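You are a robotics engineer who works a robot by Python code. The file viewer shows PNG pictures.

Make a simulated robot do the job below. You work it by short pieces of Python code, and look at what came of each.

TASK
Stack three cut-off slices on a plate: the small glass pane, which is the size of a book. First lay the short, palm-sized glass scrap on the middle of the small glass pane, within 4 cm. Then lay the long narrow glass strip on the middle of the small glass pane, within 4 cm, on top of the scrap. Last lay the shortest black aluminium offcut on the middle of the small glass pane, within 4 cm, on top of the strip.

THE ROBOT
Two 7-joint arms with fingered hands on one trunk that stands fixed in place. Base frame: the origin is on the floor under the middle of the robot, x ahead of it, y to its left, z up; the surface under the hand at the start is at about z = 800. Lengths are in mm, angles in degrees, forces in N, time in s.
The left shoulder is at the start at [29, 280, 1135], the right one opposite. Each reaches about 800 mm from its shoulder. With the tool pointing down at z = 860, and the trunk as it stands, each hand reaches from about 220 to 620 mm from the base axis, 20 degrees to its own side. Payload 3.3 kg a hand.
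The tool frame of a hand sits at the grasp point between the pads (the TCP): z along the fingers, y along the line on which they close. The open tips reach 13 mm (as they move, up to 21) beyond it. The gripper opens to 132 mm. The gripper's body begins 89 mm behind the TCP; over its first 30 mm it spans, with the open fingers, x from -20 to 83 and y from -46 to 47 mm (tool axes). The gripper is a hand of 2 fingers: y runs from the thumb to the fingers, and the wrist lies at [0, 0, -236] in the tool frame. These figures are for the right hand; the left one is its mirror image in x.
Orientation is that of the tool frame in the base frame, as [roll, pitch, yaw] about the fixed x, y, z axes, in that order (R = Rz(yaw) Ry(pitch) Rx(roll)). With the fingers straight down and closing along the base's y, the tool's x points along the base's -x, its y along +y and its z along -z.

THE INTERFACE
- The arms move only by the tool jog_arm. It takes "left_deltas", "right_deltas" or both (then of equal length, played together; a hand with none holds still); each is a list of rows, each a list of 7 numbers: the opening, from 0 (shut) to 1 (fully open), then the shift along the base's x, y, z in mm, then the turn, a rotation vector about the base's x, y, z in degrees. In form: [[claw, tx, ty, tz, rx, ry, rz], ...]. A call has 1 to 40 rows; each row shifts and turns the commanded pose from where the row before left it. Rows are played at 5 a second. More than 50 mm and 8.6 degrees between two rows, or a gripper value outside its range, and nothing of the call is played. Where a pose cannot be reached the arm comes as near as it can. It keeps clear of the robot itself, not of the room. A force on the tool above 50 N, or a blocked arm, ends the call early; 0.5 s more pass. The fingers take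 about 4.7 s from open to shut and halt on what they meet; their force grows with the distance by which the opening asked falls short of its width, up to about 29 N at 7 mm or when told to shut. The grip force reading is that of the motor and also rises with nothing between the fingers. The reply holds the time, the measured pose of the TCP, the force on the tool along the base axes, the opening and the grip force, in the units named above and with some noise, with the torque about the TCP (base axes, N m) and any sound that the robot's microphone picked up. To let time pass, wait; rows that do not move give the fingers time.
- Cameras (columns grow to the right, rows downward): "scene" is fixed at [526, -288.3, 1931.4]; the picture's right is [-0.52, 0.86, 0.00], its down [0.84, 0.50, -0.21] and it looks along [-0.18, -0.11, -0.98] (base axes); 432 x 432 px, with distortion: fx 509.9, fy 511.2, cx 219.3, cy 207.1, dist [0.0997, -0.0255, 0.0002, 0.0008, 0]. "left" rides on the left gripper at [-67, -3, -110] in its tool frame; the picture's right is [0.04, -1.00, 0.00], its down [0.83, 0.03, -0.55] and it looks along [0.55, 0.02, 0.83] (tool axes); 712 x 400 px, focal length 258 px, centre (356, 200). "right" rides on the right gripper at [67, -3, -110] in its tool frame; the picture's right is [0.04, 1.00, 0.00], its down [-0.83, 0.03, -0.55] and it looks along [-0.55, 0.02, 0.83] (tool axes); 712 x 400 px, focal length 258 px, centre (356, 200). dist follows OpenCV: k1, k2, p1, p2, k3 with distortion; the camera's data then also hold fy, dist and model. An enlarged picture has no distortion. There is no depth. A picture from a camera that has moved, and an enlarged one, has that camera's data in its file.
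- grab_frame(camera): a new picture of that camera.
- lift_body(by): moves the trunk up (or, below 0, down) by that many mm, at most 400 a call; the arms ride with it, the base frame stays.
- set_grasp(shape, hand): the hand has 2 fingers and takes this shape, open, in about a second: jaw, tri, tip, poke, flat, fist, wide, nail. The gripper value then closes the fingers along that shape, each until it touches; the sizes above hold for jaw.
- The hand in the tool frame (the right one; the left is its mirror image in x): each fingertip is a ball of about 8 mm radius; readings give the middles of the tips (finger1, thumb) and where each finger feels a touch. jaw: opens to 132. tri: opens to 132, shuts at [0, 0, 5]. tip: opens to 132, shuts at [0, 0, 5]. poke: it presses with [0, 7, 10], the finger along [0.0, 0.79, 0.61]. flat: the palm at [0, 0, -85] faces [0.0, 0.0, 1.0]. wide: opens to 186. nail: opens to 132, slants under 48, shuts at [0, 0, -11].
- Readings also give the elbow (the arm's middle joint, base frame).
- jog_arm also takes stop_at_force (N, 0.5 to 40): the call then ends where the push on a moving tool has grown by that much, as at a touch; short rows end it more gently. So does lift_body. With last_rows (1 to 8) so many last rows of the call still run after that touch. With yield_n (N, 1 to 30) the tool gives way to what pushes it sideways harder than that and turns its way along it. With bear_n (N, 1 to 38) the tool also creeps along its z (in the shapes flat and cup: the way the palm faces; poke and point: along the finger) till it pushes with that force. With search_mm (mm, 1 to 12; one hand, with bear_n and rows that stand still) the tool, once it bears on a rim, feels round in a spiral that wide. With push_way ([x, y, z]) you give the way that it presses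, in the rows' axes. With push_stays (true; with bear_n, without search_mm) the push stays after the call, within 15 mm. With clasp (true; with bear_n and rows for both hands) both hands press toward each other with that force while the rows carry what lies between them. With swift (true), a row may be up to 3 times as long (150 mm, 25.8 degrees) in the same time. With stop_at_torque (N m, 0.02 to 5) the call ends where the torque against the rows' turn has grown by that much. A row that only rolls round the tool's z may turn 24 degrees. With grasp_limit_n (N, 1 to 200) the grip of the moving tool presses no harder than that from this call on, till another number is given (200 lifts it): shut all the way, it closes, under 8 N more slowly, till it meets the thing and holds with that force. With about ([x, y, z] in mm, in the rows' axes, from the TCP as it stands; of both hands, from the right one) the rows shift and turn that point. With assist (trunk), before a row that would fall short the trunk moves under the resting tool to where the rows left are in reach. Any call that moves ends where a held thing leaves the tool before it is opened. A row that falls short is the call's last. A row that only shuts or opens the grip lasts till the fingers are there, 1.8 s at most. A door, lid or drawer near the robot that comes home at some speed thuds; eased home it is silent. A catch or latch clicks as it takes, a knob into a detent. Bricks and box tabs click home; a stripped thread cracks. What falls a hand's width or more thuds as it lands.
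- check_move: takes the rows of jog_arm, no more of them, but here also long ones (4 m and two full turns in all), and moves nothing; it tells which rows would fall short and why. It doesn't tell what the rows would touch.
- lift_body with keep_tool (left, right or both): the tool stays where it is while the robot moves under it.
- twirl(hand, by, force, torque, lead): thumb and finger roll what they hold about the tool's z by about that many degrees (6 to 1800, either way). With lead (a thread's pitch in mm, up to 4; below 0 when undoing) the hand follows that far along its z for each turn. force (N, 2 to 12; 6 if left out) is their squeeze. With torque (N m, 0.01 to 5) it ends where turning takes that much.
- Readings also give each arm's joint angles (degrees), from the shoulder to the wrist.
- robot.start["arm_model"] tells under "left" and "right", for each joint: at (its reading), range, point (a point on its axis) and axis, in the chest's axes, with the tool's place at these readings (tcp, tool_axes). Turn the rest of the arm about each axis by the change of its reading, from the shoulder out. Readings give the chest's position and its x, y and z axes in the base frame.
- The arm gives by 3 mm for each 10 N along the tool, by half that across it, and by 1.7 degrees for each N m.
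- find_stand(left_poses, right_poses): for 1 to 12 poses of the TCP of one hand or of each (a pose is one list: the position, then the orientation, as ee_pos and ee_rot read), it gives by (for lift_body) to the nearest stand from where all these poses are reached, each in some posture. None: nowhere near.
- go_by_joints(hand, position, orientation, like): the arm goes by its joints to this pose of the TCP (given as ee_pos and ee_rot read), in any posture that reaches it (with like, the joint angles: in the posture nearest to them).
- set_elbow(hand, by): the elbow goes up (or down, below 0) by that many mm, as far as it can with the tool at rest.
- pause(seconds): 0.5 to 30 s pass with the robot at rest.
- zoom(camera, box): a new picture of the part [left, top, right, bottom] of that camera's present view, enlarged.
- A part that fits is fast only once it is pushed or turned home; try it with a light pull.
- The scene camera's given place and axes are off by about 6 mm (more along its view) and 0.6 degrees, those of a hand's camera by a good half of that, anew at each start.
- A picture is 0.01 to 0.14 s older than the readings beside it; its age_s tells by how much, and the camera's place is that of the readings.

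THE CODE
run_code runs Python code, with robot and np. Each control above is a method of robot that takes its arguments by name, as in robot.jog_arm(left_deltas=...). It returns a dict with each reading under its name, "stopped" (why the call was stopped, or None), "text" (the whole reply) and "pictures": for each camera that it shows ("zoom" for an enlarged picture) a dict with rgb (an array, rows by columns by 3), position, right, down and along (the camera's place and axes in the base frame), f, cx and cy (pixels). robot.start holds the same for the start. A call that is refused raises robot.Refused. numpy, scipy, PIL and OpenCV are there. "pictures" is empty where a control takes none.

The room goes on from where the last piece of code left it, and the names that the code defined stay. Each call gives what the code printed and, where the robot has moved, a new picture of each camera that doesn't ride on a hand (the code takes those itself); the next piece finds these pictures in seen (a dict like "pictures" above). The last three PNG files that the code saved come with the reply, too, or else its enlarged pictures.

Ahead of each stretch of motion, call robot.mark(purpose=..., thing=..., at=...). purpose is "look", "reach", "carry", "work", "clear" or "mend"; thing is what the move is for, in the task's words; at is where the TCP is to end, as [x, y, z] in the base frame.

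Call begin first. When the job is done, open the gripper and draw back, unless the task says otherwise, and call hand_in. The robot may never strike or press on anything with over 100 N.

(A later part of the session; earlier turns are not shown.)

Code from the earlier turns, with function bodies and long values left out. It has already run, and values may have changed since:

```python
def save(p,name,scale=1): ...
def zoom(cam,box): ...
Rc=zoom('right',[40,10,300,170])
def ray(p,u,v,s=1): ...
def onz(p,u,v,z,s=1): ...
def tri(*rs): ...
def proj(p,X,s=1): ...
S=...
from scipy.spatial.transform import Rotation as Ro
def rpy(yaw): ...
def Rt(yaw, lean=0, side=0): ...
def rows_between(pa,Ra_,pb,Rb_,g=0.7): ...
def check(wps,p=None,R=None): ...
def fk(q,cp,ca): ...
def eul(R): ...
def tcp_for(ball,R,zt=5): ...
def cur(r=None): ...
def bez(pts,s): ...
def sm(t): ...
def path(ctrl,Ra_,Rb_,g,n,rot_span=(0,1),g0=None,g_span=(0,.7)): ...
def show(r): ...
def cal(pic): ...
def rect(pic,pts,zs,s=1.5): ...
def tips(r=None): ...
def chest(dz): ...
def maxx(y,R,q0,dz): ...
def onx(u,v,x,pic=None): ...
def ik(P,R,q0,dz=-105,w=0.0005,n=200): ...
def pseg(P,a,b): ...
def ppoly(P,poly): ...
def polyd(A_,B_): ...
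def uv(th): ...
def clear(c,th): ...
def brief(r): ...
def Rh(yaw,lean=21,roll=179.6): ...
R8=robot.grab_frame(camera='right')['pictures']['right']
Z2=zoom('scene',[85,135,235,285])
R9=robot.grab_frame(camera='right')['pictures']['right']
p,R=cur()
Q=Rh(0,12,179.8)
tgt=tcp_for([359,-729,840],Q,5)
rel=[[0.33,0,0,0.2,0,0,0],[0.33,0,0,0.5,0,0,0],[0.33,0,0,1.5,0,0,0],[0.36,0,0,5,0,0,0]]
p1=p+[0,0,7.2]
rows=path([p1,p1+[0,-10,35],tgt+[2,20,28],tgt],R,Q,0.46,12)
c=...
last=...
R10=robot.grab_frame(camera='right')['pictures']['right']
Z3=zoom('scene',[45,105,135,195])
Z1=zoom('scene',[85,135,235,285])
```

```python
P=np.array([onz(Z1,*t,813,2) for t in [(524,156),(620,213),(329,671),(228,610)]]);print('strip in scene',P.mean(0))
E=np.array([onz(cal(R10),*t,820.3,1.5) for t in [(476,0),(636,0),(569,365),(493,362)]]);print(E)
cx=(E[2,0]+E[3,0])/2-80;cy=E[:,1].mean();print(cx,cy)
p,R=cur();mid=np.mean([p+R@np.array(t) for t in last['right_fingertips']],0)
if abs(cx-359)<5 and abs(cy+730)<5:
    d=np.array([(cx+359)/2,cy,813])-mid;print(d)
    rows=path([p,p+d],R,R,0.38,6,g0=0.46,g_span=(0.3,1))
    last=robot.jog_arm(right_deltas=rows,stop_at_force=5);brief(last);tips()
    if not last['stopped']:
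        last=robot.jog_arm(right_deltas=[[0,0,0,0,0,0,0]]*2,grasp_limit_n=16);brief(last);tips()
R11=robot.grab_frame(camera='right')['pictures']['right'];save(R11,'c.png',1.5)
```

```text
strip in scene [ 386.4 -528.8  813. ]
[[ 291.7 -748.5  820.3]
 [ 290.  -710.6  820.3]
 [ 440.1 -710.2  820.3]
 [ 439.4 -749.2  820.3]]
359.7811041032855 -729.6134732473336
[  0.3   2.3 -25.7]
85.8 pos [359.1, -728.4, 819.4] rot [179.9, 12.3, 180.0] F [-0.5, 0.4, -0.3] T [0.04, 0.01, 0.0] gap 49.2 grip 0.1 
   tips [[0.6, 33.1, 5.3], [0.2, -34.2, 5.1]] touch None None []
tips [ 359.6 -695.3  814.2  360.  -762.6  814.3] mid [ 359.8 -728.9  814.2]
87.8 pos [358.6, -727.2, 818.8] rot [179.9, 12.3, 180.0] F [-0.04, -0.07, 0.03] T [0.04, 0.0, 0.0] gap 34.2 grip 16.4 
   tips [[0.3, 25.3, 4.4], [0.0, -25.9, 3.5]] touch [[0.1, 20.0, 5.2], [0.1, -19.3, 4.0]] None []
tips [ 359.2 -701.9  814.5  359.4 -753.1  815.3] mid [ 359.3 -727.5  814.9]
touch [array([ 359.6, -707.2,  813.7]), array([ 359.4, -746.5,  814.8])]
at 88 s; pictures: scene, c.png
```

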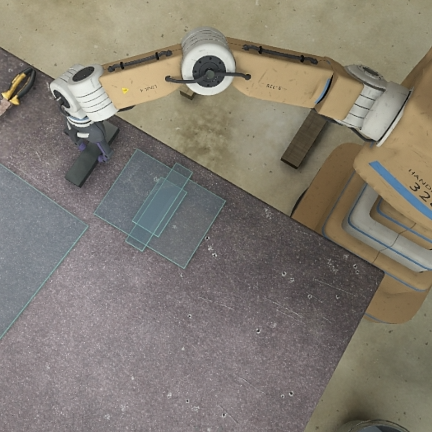

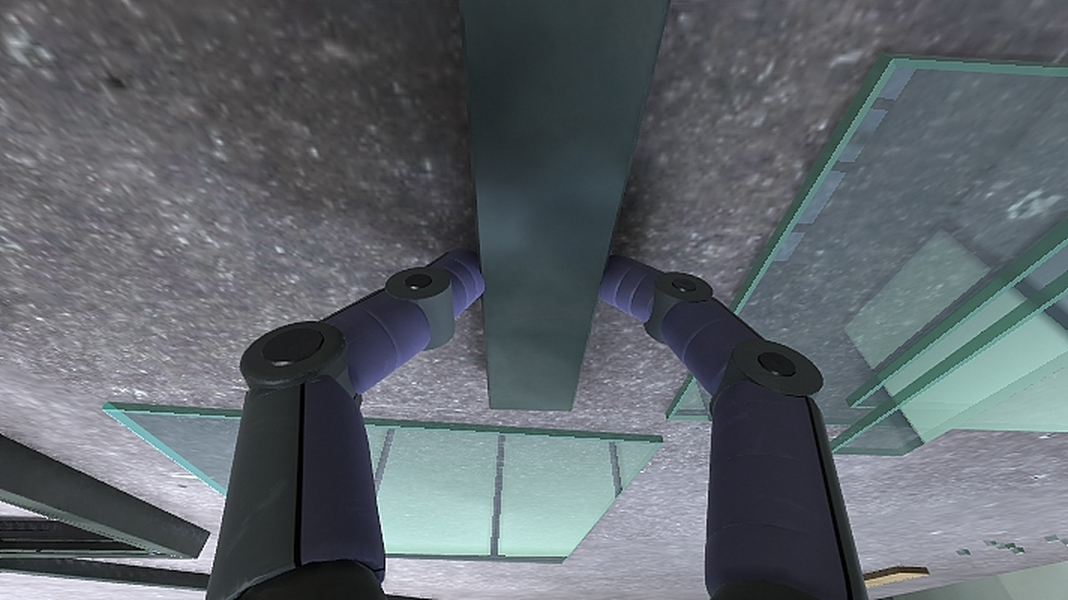

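```python
robot.mark(purpose='carry',thing='shortest black aluminium offcut',at=[384.3,-529.8,831])
p,R=cur()
tgt=np.array([384.3,-529.8,842])
rows=path([p,p+[0,0,55],tgt+[-4,-30,25],tgt],R,R,0,15)
print((np.cumsum(np.array(rows)[:,1:4],0)+p))
c=robot.check_move(right_deltas=rows+[[0,0,0,-14,0,0,0]])['text'];print(c)
if c.startswith('every'):
    last=robot.jog_arm(right_deltas=rows);brief(last);tips()
R12=robot.grab_frame(camera='right')['pictures']['right'];save(R12,'c.png',1.5)
Z2=zoom('scene',[85,135,235,285]);save(Z2,'b.png',2)
```

```text
[[ 358.7 -726.6  824.5]
 [ 359.2 -722.7  833.2]
 [ 360.4 -713.7  842.1]
 [ 362.1 -700.2  849.3]
 [ 364.2 -683.7  854.6]
 [ 366.6 -665.2  858.1]
 [ 369.2 -645.7  860.1]
 [ 371.8 -625.8  860.7]
 [ 374.3 -606.1  860.2]
 [ 376.8 -587.4  858.6]
 [ 379.  -570.2  856.1]
 [ 380.9 -555.3  852.9]
 [ 382.5 -543.2  849.1]
 [ 383.7 -534.5  845.2]
 [ 384.3 -529.8  842. ]]
every row is in reach
right fingertips at the last pose, as now bent (base frame): [[385.0, -505.0, 825.0], [385.0, -555.0, 826.0]]
91.6 pos [382.5, -529.5, 843.8] rot [179.9, 12.3, 180.0] F [0.2, 0.0, -0.6] T [-0.02, -0.02, 0.01] gap 34.2 grip 15.8 
   tips [[0.3, 25.3, 4.4], [0.0, -25.9, 3.5]] touch [[0.5, 19.9, 5.0], [0.1, -19.0, 4.3]] None []
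tips [ 383.1 -504.2  839.5  383.3 -555.4  840.3] mid [ 383.2 -529.8  839.9]
touch [array([ 383.1, -509.6,  838.8]), array([ 383.3, -548.5,  839.5])]
at 92 s; pictures: scene, c.png, b.png
```

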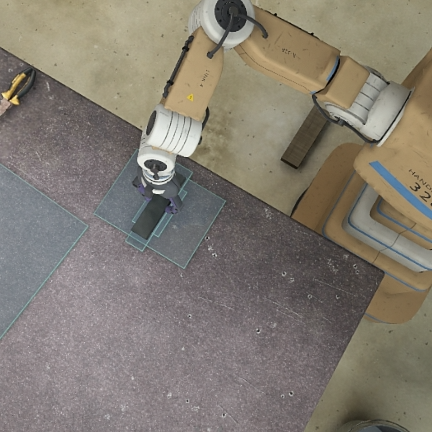

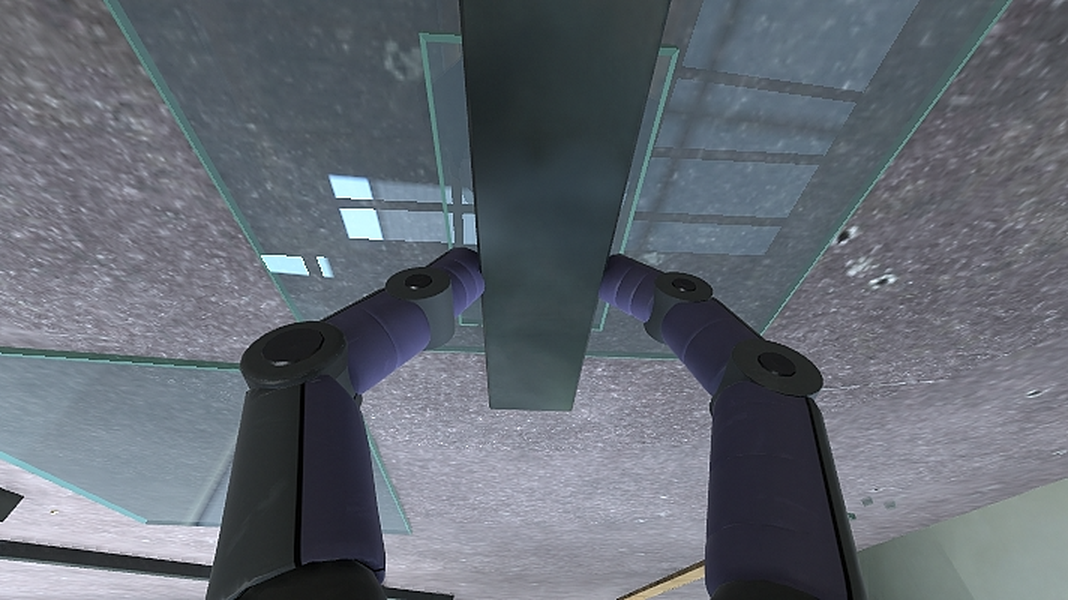

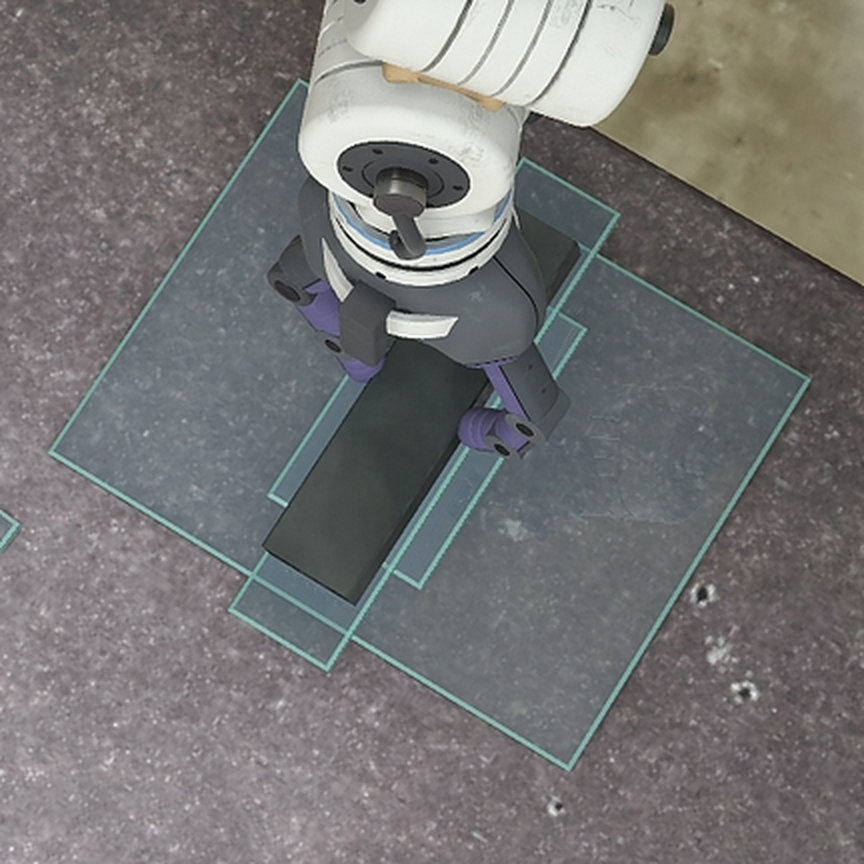

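```python
rows=[[0,0.2,0,-2.4,0,0,0]]*3+[[0,0,0,-0.9,0,0,0]]*12
last=robot.jog_arm(right_deltas=rows,stop_at_force=2.5);brief(last);tips()
R12=robot.grab_frame(camera='right')['pictures']['right'];save(R12,'c.png',1.5)
Z2=zoom('scene',[110,155,210,255]);save(Z2,'b.png',2)
```

```text
94.0 pos [385.1, -531.2, 834.0] rot [179.9, 12.4, 180.0] F [-0.2, 0.1, -0.5] T [-0.01, 0.0, -0.02] gap 34.3 grip 16.1 
   tips [[0.3, 25.3, 4.4], [0.0, -25.9, 3.5]] touch [[0.2, 20.0, 4.9], [-0.2, -18.7, 4.5]] stopped in row 10 (right hand): the force on the tool changed by as much as was asked; the commanded pose now lies on the row's line, as far along as the tool got []
tips [ 385.7 -505.9  829.7  385.9 -557.1  830.5] mid [ 385.8 -531.5  830.1]
touch [array([ 385.9, -511.2,  829.2]), array([ 386.3, -549.9,  829.6])]
at 94 s; pictures: scene, c.png, b.png
```

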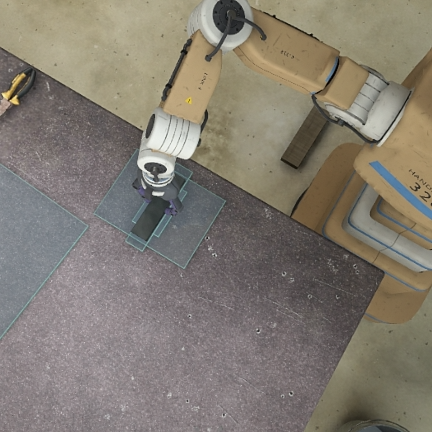

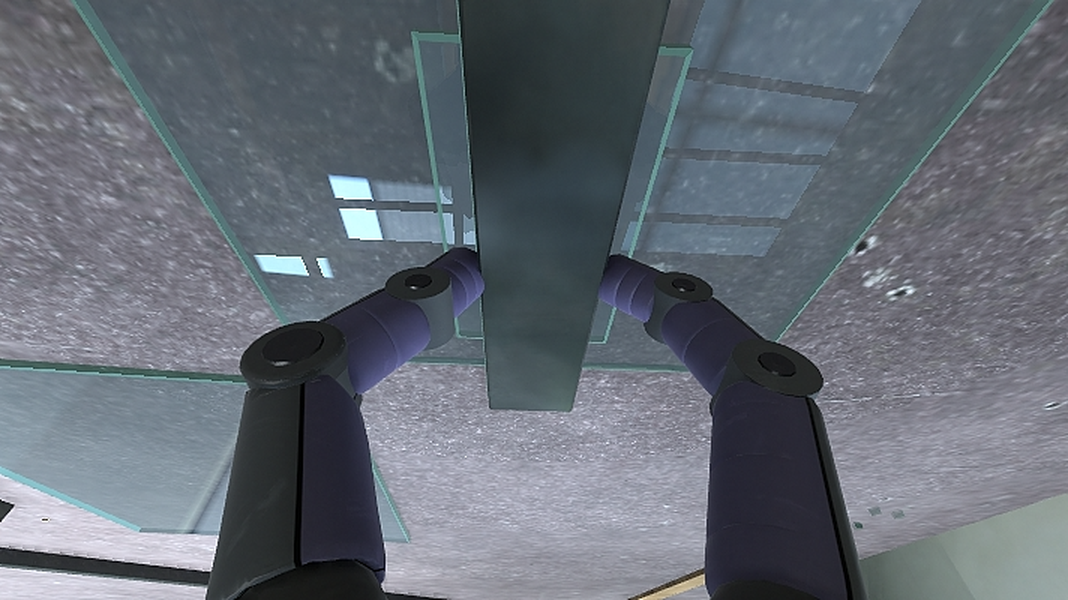

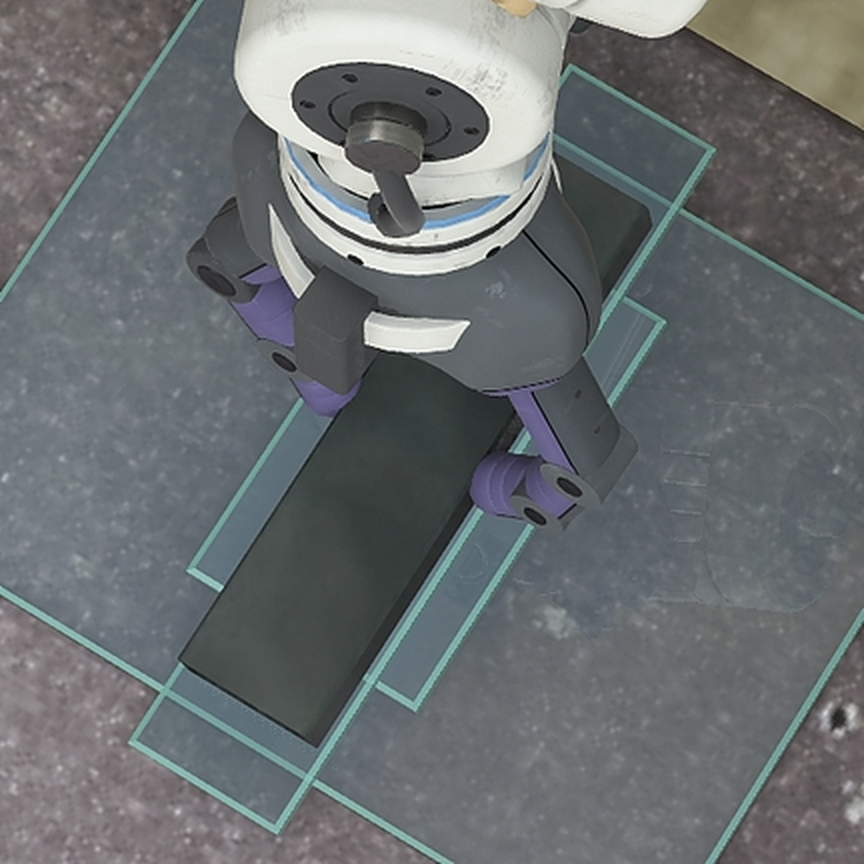

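```python
p,R=cur()
tgt=np.array([310,-450,975.])
robot.mark(purpose='clear',thing='shortest black aluminium offcut',at=[float(x) for x in tgt])
rel=[[0,0,0,-0.6,0,0,0],[0,0,0,-0.4,0,0,0],[0.32,0,0,0,0,0,0],[0.38,0,0,0,0,0,0],[0.44,0,0,2,0,0,0],[0.5,0,0,6,0,0,0]]
p1=p+[0,0,7]
rows=rel+path([p1,p1+[-3,0,70],p1+[-10,5,110],tgt],R,Rh(0,0,180),1.0,13,g0=0.5,g_span=(0,.9),rot_span=(.2,1))
print((np.cumsum(np.array(rows)[:,1:4],0)+p))
c=robot.check_move(right_deltas=rows)['text'];print(c)
if c.startswith('every'):
    last=robot.jog_arm(right_deltas=rows);show(last)
R13=robot.grab_frame(camera='right')['pictures']['right'];save(R13,'c.png',1.5)
Z4=zoom('scene',[85,135,235,285]);save(Z4,'b.png',2)
A=zoom('right',[130,50,450,260]);save(A,'a.png',1.5)
```

```text
[[ 385.1 -531.2  833.4]
 [ 385.1 -531.2  833. ]
 [ 385.1 -531.2  833. ]
 [ 385.1 -531.2  833. ]
 [ 385.1 -531.2  835. ]
 [ 385.1 -531.2  841. ]
 [ 384.8 -531.2  847.2]
 [ 384.2 -531.1  857.8]
 [ 383.2 -530.6  871.9]
 [ 381.2 -529.2  888.7]
 [ 377.4 -525.8  906.9]
 [ 371.  -519.4  924.8]
 [ 361.8 -509.4  940.2]
 [ 350.9 -497.3  951.9]
 [ 339.8 -484.5  960.4]
 [ 329.4 -472.6  966.5]
 [ 320.6 -462.3  970.7]
 [ 313.9 -454.6  973.5]
 [ 310.  -450.   975. ]]
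every row is in reach
right fingertips at the last pose, as now bent (base frame): [[309.0, -424.0, 969.0], [309.0, -474.0, 970.0]]
t: 98.8
right_ee_pos: [307.8, -450.8, 974.9]
right_ee_rot: [179.9, 0.1, -179.9]
right_ft_force: [0.1, 0.8, -0.6]
right_wrist_torque: [0.02, 0.02, 0.03]
right_finger_gap: 131.3
right_gripper_force: 0.0
right_shape: jaw
right_fingertips: [[0.3, 73.8, 5.0], [-0.1, -75.3, 4.5]]
right_joint angles: [2.6, 142.9, 12.2, 105.6, -75.9, 51.7, 30.2]
right_elbow: [80.7, -452.3, 1264.3]
right joints allow a turn about the tool's z of: [140.0, -200.0]
chest position: [24.2, -0.8, 1029.7]
at 99 s; pictures: scene, c.png, b.png, a.png
```

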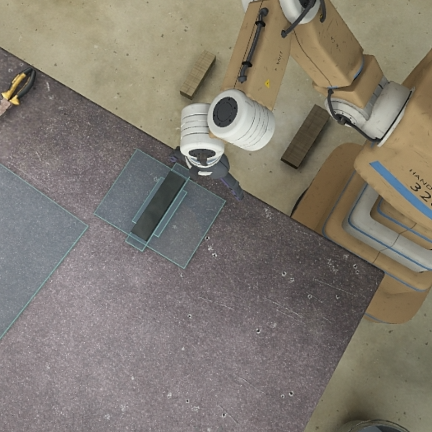

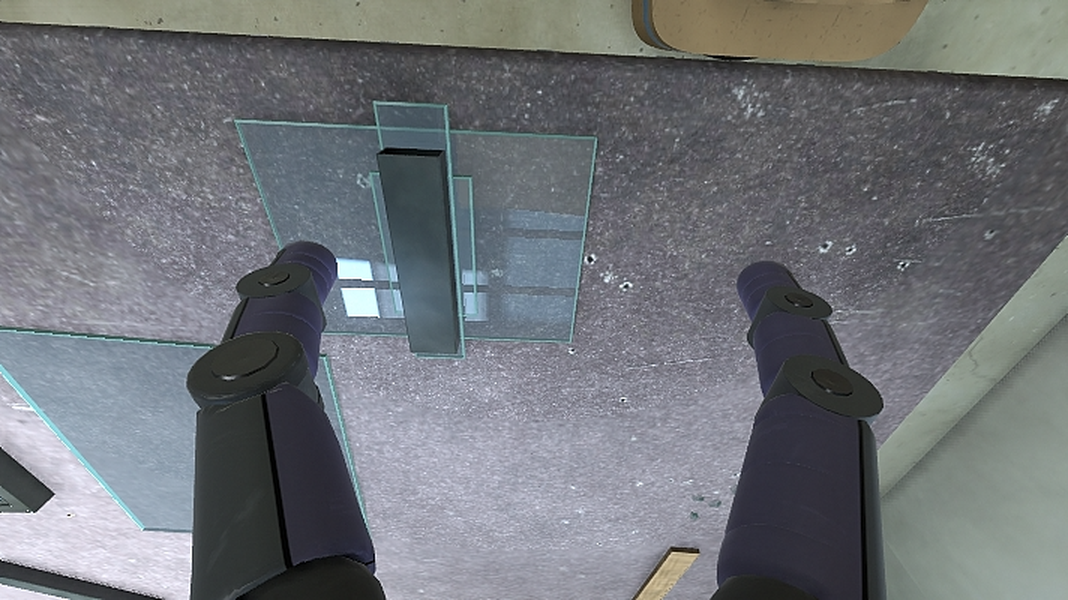

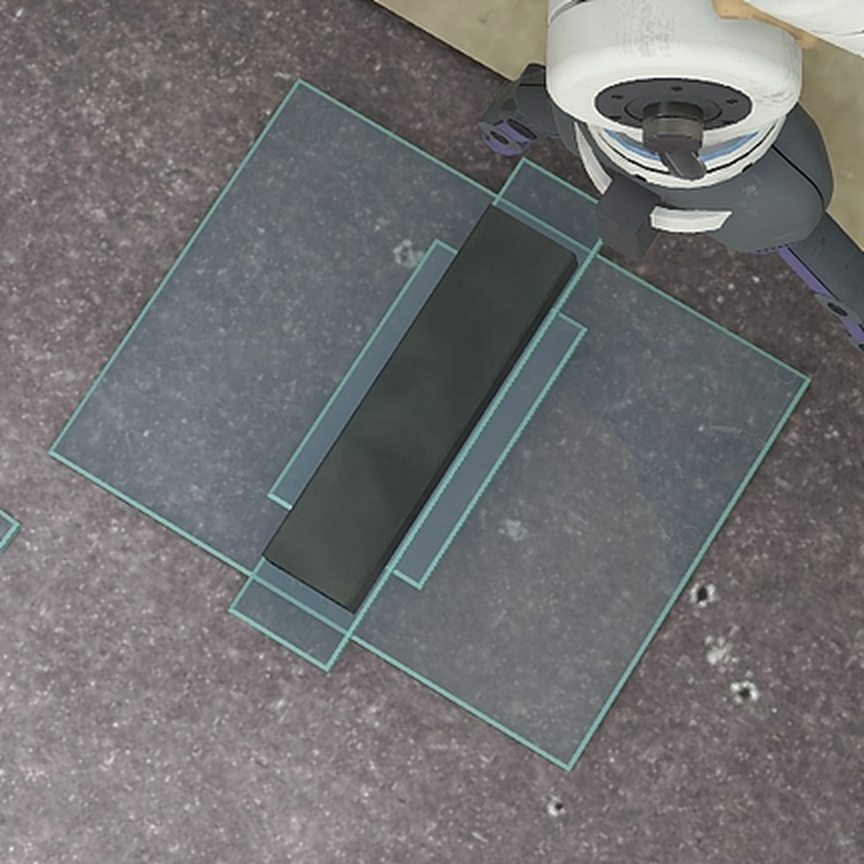

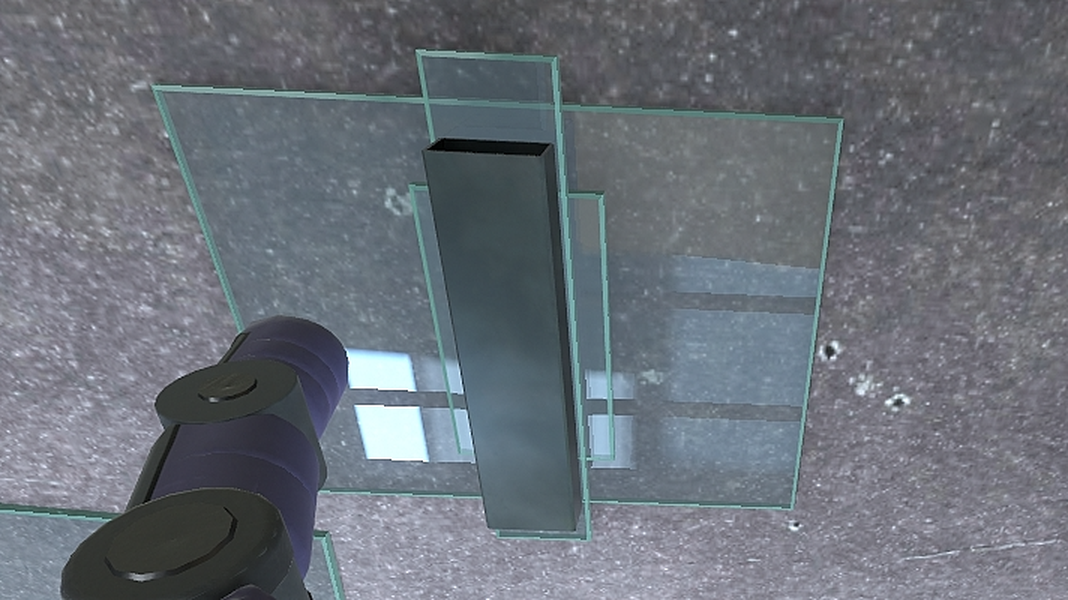

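```python
cen=lambda pts,z:np.mean([onz(Z4,*t,z,2) for t in pts],0)[:2]
c0=cen([(299,78),(811,379),(570,771),(48,453)],805)
for nm,pts,z in (('scrap',[(435,238),(587,329),(420,589),(267,495)],809),('strip',[(524,156),(329,671)],813),('offcut',[(491,203),(573,252),(350,606),(263,553)],833)):
    print(nm,np.linalg.norm(cen(pts,z)-c0).round(1))
```

```text
scrap 1.2
strip 1.1
offcut 0.8
at 99 s; pictures: none, as the robot has not moved
```

Request:
hand_in()

```text
Handed in.
```

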